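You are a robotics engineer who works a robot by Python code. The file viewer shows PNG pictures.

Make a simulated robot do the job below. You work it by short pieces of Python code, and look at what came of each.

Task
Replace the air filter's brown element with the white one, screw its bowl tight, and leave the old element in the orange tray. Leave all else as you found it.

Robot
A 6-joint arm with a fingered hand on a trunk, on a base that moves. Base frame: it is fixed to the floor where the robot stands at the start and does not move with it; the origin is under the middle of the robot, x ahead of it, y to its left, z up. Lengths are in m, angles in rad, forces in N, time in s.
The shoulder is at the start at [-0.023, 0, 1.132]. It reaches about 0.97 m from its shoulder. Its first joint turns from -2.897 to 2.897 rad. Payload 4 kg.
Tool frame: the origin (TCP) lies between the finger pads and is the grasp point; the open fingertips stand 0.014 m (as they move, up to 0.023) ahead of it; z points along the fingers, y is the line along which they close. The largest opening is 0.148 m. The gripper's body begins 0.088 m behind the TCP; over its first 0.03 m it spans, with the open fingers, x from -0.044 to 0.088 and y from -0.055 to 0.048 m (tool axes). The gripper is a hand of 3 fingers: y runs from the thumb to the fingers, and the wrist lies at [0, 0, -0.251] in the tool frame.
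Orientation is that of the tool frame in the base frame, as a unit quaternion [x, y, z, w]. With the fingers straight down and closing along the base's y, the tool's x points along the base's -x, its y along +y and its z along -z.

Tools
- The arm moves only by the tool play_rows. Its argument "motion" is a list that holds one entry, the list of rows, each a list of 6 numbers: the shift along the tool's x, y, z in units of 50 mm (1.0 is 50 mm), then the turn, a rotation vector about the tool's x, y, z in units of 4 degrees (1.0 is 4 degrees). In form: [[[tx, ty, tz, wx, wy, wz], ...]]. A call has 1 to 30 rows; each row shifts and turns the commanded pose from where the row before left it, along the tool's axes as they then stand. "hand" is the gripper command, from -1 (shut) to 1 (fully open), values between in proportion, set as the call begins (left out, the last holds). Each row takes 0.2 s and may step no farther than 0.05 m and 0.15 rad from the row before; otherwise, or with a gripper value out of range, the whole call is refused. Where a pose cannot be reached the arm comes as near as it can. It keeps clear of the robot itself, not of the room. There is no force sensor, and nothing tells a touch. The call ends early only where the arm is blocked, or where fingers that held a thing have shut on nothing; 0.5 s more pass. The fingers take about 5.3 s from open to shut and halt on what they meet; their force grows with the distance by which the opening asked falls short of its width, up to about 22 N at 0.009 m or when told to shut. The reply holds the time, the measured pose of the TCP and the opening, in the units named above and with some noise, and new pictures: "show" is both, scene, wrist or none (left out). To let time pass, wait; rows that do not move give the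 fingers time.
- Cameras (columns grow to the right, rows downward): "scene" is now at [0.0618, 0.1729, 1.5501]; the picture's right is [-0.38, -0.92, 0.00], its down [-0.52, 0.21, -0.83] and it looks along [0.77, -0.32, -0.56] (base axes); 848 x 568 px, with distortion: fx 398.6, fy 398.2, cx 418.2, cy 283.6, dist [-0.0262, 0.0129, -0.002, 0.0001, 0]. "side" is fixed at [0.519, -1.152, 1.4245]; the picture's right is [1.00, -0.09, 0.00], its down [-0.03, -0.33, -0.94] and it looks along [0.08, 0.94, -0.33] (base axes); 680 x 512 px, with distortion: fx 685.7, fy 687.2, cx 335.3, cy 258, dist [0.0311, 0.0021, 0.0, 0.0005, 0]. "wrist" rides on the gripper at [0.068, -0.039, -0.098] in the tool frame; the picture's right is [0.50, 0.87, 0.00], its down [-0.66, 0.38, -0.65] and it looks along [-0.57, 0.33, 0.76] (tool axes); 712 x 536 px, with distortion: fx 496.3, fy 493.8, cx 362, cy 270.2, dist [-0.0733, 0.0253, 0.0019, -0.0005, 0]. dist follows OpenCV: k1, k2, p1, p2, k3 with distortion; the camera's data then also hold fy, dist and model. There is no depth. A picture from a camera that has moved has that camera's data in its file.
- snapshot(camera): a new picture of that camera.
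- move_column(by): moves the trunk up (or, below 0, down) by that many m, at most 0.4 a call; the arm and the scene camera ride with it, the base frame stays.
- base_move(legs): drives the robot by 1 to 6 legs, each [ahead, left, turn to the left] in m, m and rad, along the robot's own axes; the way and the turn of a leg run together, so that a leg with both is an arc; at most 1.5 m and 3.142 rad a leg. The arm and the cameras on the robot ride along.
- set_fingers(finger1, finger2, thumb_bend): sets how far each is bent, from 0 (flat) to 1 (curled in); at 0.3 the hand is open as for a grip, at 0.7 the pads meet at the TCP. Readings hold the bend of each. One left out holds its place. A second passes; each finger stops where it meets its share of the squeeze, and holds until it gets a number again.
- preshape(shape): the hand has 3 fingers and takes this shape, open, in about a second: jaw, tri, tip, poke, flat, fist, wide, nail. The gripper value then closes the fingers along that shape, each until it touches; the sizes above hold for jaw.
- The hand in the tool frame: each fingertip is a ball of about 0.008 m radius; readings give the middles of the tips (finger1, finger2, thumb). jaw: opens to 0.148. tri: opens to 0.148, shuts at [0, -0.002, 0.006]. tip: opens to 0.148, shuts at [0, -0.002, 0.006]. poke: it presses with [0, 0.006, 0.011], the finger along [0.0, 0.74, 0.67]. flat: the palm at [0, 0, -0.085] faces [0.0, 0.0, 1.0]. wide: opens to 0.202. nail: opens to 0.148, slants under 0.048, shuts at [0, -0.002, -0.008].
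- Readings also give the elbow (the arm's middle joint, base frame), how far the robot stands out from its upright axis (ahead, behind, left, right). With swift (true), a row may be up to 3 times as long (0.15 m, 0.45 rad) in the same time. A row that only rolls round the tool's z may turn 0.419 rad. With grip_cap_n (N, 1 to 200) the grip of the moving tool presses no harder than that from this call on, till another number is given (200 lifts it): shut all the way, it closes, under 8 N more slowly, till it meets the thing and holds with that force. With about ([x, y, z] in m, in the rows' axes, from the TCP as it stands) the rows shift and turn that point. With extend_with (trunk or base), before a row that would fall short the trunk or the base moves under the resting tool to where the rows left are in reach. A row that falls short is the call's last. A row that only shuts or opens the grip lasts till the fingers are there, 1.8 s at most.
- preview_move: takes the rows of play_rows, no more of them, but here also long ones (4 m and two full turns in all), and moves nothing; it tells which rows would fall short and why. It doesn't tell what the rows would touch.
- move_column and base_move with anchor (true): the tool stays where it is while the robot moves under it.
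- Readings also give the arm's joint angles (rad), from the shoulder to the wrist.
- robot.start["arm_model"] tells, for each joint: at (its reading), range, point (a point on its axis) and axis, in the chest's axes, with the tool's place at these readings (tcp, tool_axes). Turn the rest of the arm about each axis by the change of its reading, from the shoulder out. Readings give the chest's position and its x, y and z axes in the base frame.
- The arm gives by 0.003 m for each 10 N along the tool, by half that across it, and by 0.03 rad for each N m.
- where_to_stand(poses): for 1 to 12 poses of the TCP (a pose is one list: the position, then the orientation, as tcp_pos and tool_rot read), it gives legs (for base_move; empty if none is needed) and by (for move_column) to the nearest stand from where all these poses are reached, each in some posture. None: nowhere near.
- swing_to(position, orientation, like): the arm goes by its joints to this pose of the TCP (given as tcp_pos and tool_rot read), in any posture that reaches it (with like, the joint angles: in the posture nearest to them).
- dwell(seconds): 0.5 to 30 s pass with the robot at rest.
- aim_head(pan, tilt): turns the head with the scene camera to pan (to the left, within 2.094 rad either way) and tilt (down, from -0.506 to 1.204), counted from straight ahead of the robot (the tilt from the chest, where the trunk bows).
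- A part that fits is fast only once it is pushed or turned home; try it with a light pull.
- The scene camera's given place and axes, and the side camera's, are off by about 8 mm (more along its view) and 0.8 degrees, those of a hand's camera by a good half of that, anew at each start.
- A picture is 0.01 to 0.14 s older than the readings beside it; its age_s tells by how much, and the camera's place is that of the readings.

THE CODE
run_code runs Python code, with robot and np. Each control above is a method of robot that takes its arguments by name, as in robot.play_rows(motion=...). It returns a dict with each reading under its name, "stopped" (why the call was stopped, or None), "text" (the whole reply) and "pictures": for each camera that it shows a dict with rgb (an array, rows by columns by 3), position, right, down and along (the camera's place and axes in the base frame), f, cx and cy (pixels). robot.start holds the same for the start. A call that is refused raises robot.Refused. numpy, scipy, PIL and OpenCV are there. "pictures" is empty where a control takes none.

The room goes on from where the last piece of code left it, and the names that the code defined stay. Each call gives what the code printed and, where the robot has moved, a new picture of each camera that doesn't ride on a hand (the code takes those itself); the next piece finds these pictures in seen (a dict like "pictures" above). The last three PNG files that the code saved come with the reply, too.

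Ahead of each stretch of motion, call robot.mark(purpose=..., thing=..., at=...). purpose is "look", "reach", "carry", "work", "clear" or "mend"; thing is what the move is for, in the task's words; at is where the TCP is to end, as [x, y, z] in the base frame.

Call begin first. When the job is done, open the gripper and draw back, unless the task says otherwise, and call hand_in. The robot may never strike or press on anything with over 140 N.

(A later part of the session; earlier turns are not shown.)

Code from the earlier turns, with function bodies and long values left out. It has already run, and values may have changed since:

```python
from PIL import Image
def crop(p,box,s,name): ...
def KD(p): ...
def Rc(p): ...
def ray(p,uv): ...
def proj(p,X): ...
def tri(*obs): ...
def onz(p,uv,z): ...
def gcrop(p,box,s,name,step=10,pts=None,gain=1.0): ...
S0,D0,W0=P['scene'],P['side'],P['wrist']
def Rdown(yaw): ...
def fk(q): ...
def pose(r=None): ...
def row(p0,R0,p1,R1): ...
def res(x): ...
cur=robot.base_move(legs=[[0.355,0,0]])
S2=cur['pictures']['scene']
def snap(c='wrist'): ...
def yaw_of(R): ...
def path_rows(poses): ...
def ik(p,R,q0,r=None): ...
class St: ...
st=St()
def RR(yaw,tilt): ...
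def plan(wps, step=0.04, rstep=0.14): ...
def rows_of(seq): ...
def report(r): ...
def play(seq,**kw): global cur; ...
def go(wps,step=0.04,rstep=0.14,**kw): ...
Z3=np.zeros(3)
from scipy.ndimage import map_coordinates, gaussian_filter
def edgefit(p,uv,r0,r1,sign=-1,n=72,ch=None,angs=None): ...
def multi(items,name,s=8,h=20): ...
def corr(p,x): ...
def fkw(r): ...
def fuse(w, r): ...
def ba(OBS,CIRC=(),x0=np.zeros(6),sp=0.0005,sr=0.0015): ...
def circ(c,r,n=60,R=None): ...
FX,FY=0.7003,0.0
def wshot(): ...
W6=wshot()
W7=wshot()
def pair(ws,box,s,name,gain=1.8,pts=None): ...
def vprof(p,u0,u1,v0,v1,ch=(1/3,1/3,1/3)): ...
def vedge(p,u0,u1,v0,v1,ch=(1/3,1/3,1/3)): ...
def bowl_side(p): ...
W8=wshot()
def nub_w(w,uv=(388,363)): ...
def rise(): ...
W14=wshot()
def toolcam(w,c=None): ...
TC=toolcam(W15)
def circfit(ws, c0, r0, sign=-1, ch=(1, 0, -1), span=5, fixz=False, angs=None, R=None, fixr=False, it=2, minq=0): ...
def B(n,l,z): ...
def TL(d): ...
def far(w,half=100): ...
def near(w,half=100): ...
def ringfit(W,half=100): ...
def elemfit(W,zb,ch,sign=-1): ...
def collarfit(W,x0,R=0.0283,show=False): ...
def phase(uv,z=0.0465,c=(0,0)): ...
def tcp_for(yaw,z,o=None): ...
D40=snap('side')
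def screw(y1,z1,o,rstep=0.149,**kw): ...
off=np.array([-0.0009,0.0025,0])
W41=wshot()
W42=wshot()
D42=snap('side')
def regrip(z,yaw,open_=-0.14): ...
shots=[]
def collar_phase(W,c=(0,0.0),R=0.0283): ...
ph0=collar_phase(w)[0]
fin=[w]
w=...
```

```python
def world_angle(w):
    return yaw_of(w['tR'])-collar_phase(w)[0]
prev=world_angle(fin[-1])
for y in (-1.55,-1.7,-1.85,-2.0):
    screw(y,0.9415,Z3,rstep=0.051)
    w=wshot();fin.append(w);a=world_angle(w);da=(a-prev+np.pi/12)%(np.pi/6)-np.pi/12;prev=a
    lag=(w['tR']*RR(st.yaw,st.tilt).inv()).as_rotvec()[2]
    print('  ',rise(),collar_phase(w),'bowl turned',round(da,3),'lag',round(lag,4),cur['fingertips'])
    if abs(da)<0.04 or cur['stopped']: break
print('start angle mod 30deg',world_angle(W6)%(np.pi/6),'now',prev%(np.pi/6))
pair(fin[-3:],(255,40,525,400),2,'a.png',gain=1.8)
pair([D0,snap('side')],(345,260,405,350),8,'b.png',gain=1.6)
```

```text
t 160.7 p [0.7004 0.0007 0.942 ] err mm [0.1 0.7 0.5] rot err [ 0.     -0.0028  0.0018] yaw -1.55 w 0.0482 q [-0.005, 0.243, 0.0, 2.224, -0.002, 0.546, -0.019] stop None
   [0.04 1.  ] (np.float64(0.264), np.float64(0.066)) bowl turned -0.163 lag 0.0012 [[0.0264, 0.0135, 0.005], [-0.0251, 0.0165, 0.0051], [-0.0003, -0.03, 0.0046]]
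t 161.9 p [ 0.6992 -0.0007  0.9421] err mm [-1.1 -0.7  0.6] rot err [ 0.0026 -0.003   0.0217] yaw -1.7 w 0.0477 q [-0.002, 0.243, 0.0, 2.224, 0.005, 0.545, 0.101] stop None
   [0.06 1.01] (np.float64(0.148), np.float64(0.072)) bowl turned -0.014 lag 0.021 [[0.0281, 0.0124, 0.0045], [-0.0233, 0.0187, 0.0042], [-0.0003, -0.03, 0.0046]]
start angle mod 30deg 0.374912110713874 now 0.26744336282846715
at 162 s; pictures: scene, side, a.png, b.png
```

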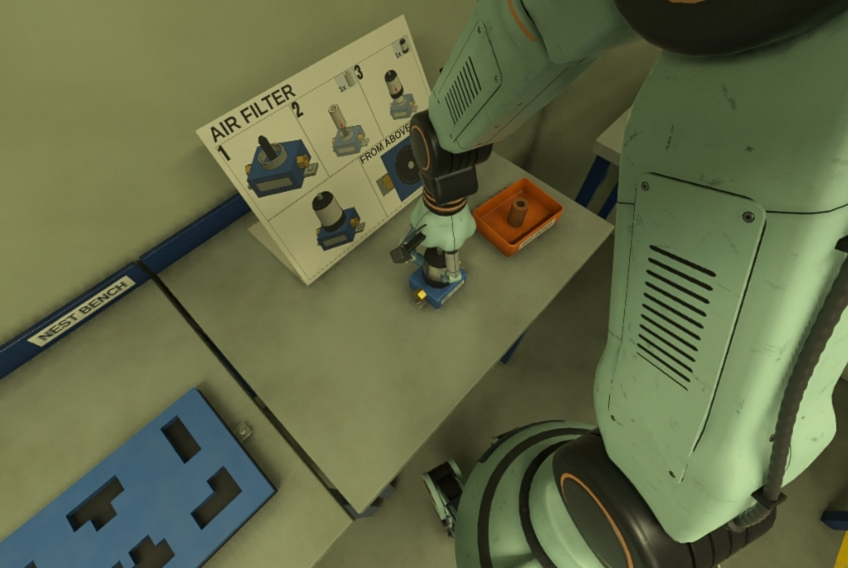

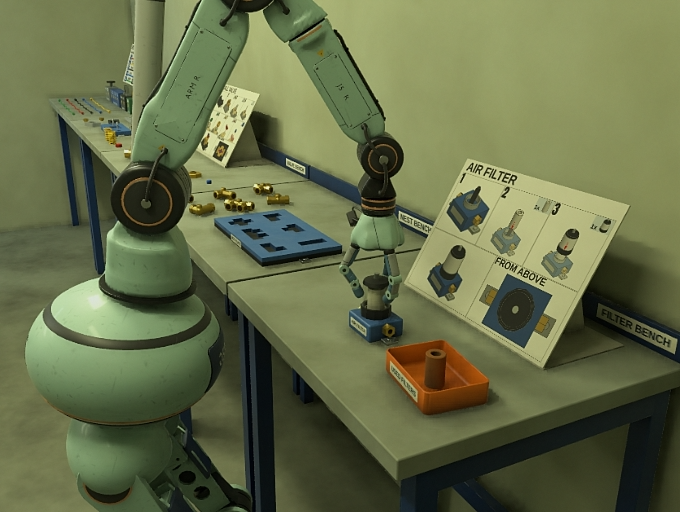

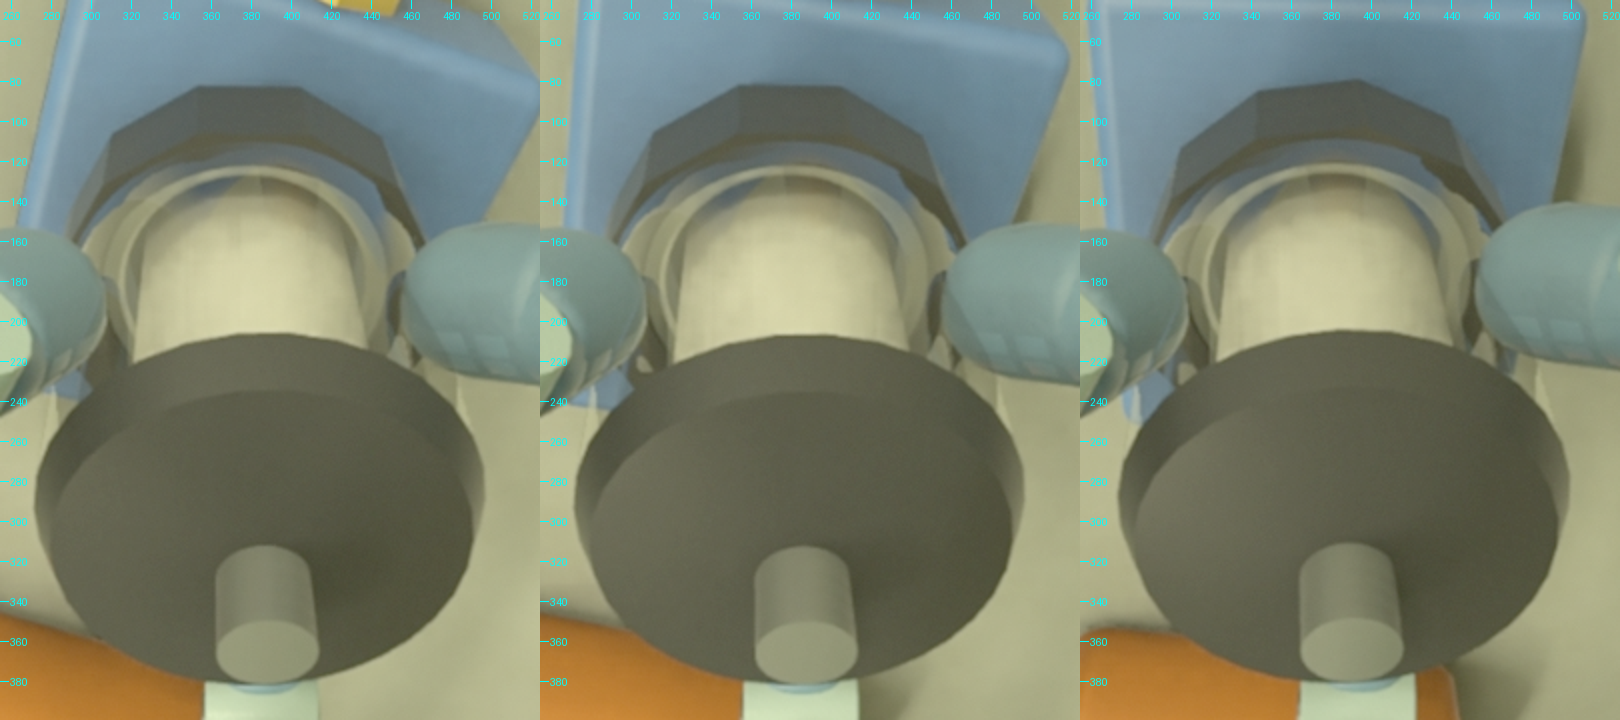

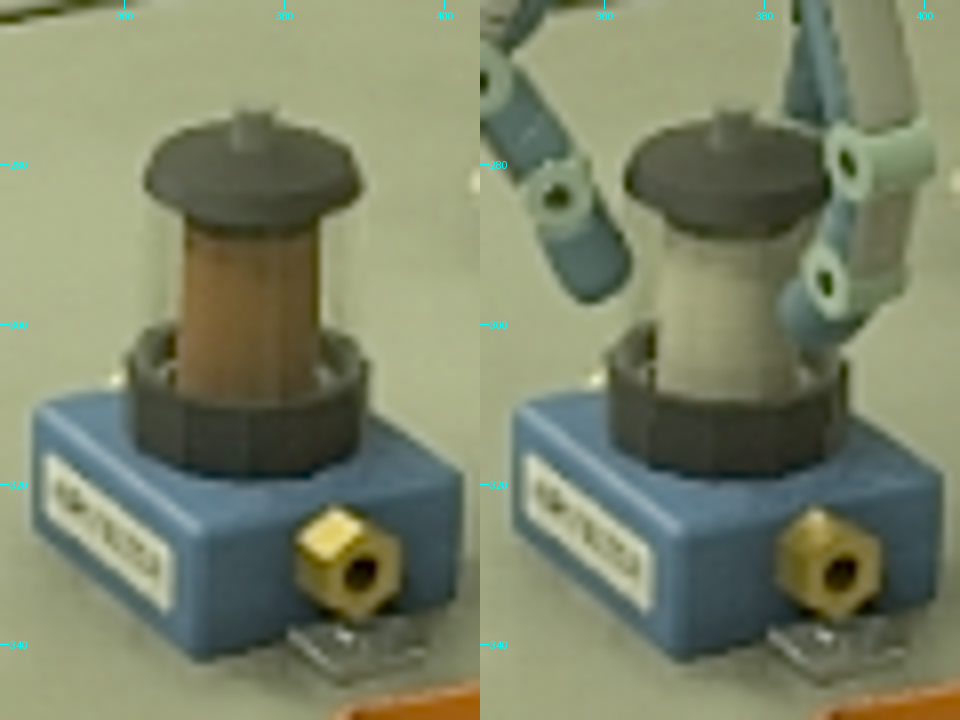

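```python
robot.mark(purpose='clear',thing="air filter's bowl",at=[0.665,-0.06,1.09])
go([(None,None,None)],hand=-0.05)
Wa=wshot();print('angle after release',world_angle(Wa)%(np.pi/6),rise())
go([([FX,FY,1.015],None,None,0.025),([0.665,-0.06,1.09],None,None,0.02)],hand=1)
Df=snap('side');Sf=snap('scene');Wf=wshot()
print(rise(),cur['grip_width'])
for nm,a in (('capL top',(366,371,272,280)),('capR top',(382,386,272,280)),('capL bot',(364,367,282,290)),('capR bot',(386,389,282,290))):
    print(nm,vedge(D0,*a),vedge(Df,*a))
pair([D0,Df],(340,260,500,420),5,'a.png',gain=1.4)
pair([S2,Sf],(150,10,620,350),2,'b.png',gain=1.3)
Image.fromarray(Wf['rgb']).save('c.png')
```

```text
t 163.2 p [0.6989 0.0006 0.942 ] err mm [-1.4  0.6  0.5] rot err [ 0.0041 -0.0017 -0.0052] yaw -1.7 w 0.0706 q [-0.003, 0.241, 0.0, 2.225, 0.005, 0.546, 0.129] stop None
angle after release 0.2613876980851413 [0.11 0.89]
t 165.5 p [ 0.6646 -0.0618  1.0904] err mm [-0.4 -1.8  0.4] rot err [ 0.0068 -0.0047 -0.0052] yaw -1.7 w 0.148 q [0.187, -0.103, 0.0, 2.15, 0.035, 0.969, -0.073] stop None
[0.11 0.79] 0.148
capL top 275.7495559502664 275.7587890625
capR top 275.8137996219282 275.82704402515725
capL bot 285.22333333333336 285.1774193548387
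capR bot 285.89415204678363 285.8438256658596
at 166 s; pictures: scene, side, a.png, b.png, c.png
```

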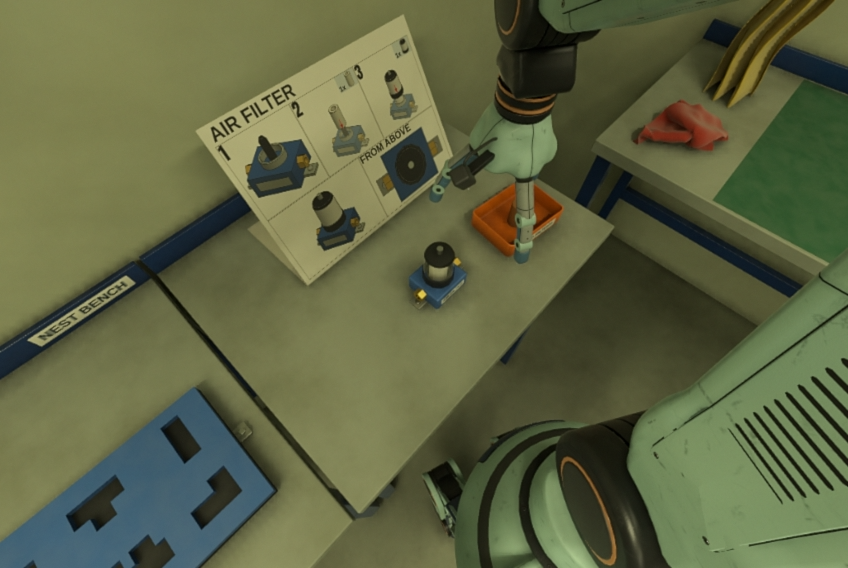

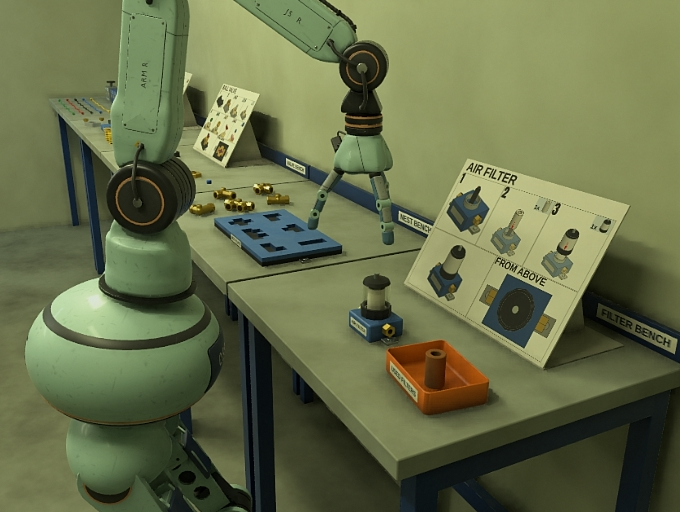

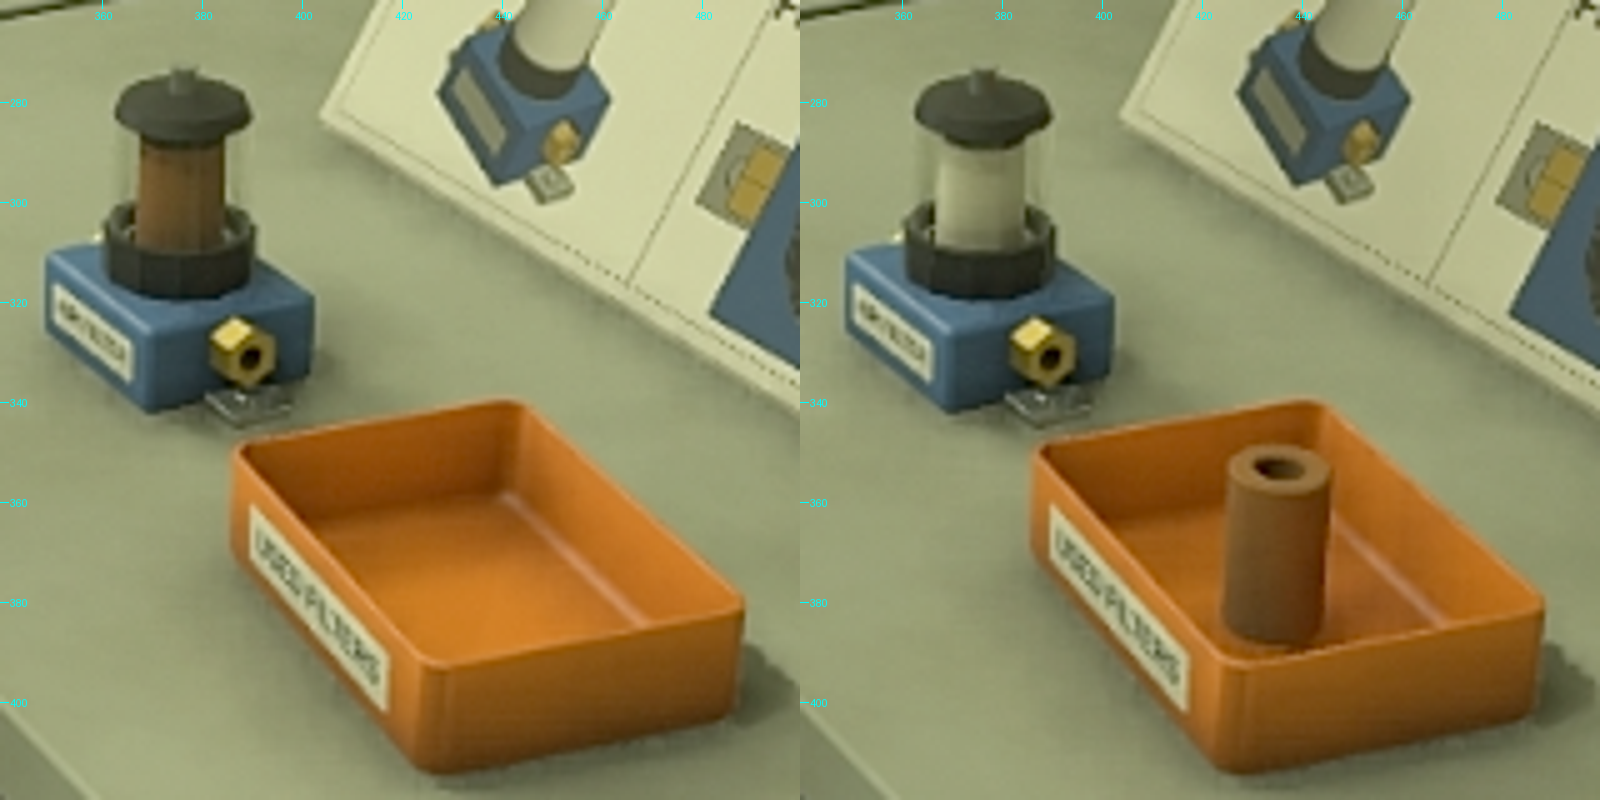

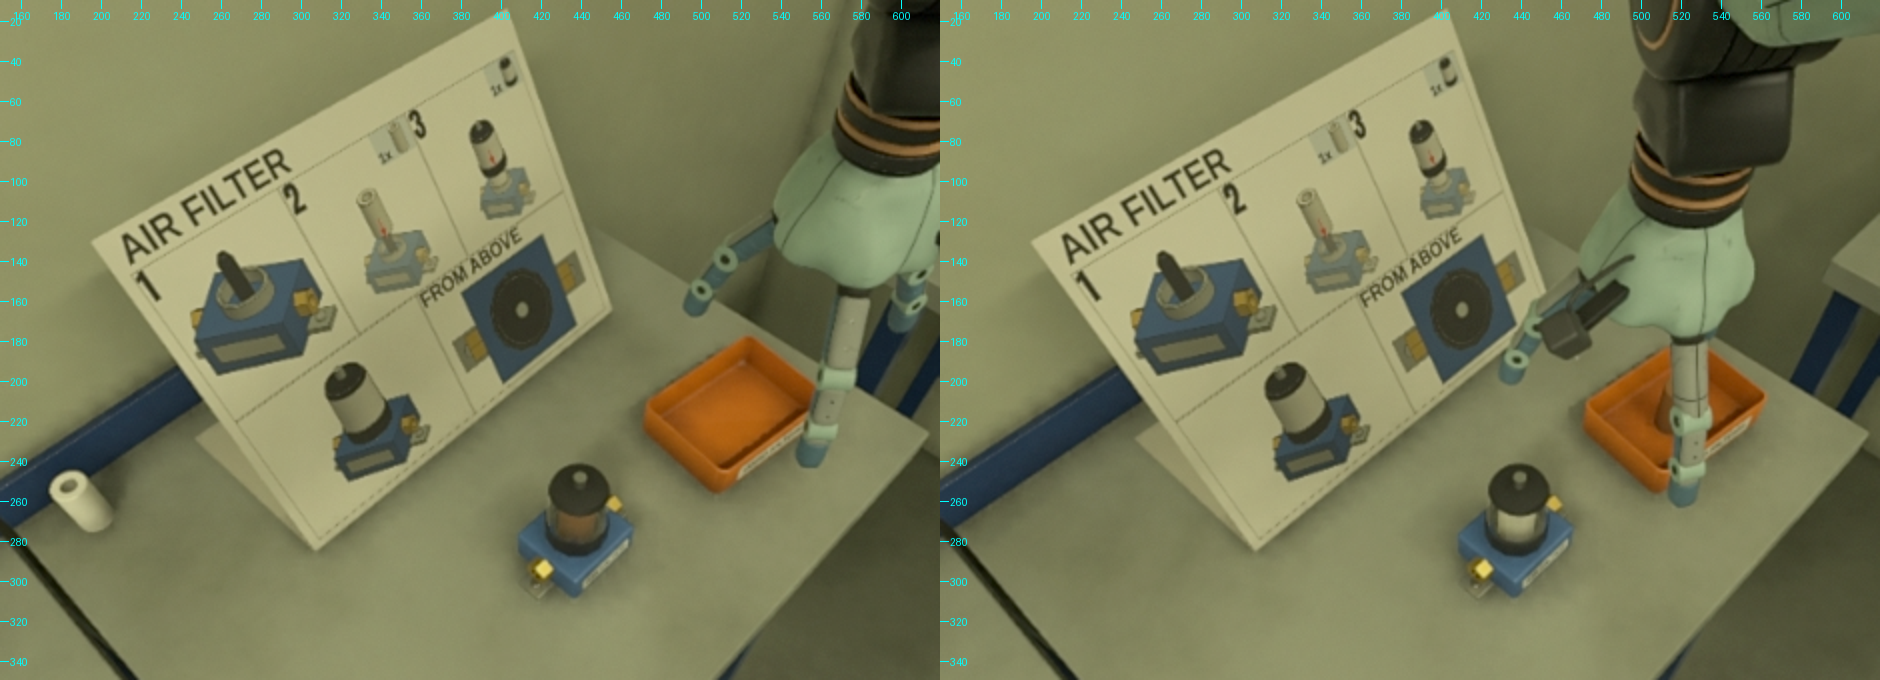

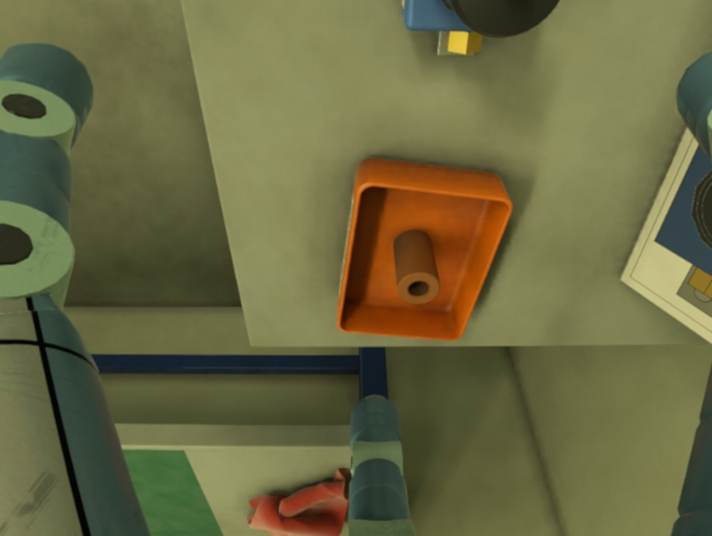

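Request:
hand_in()

```text
Handed in.
```

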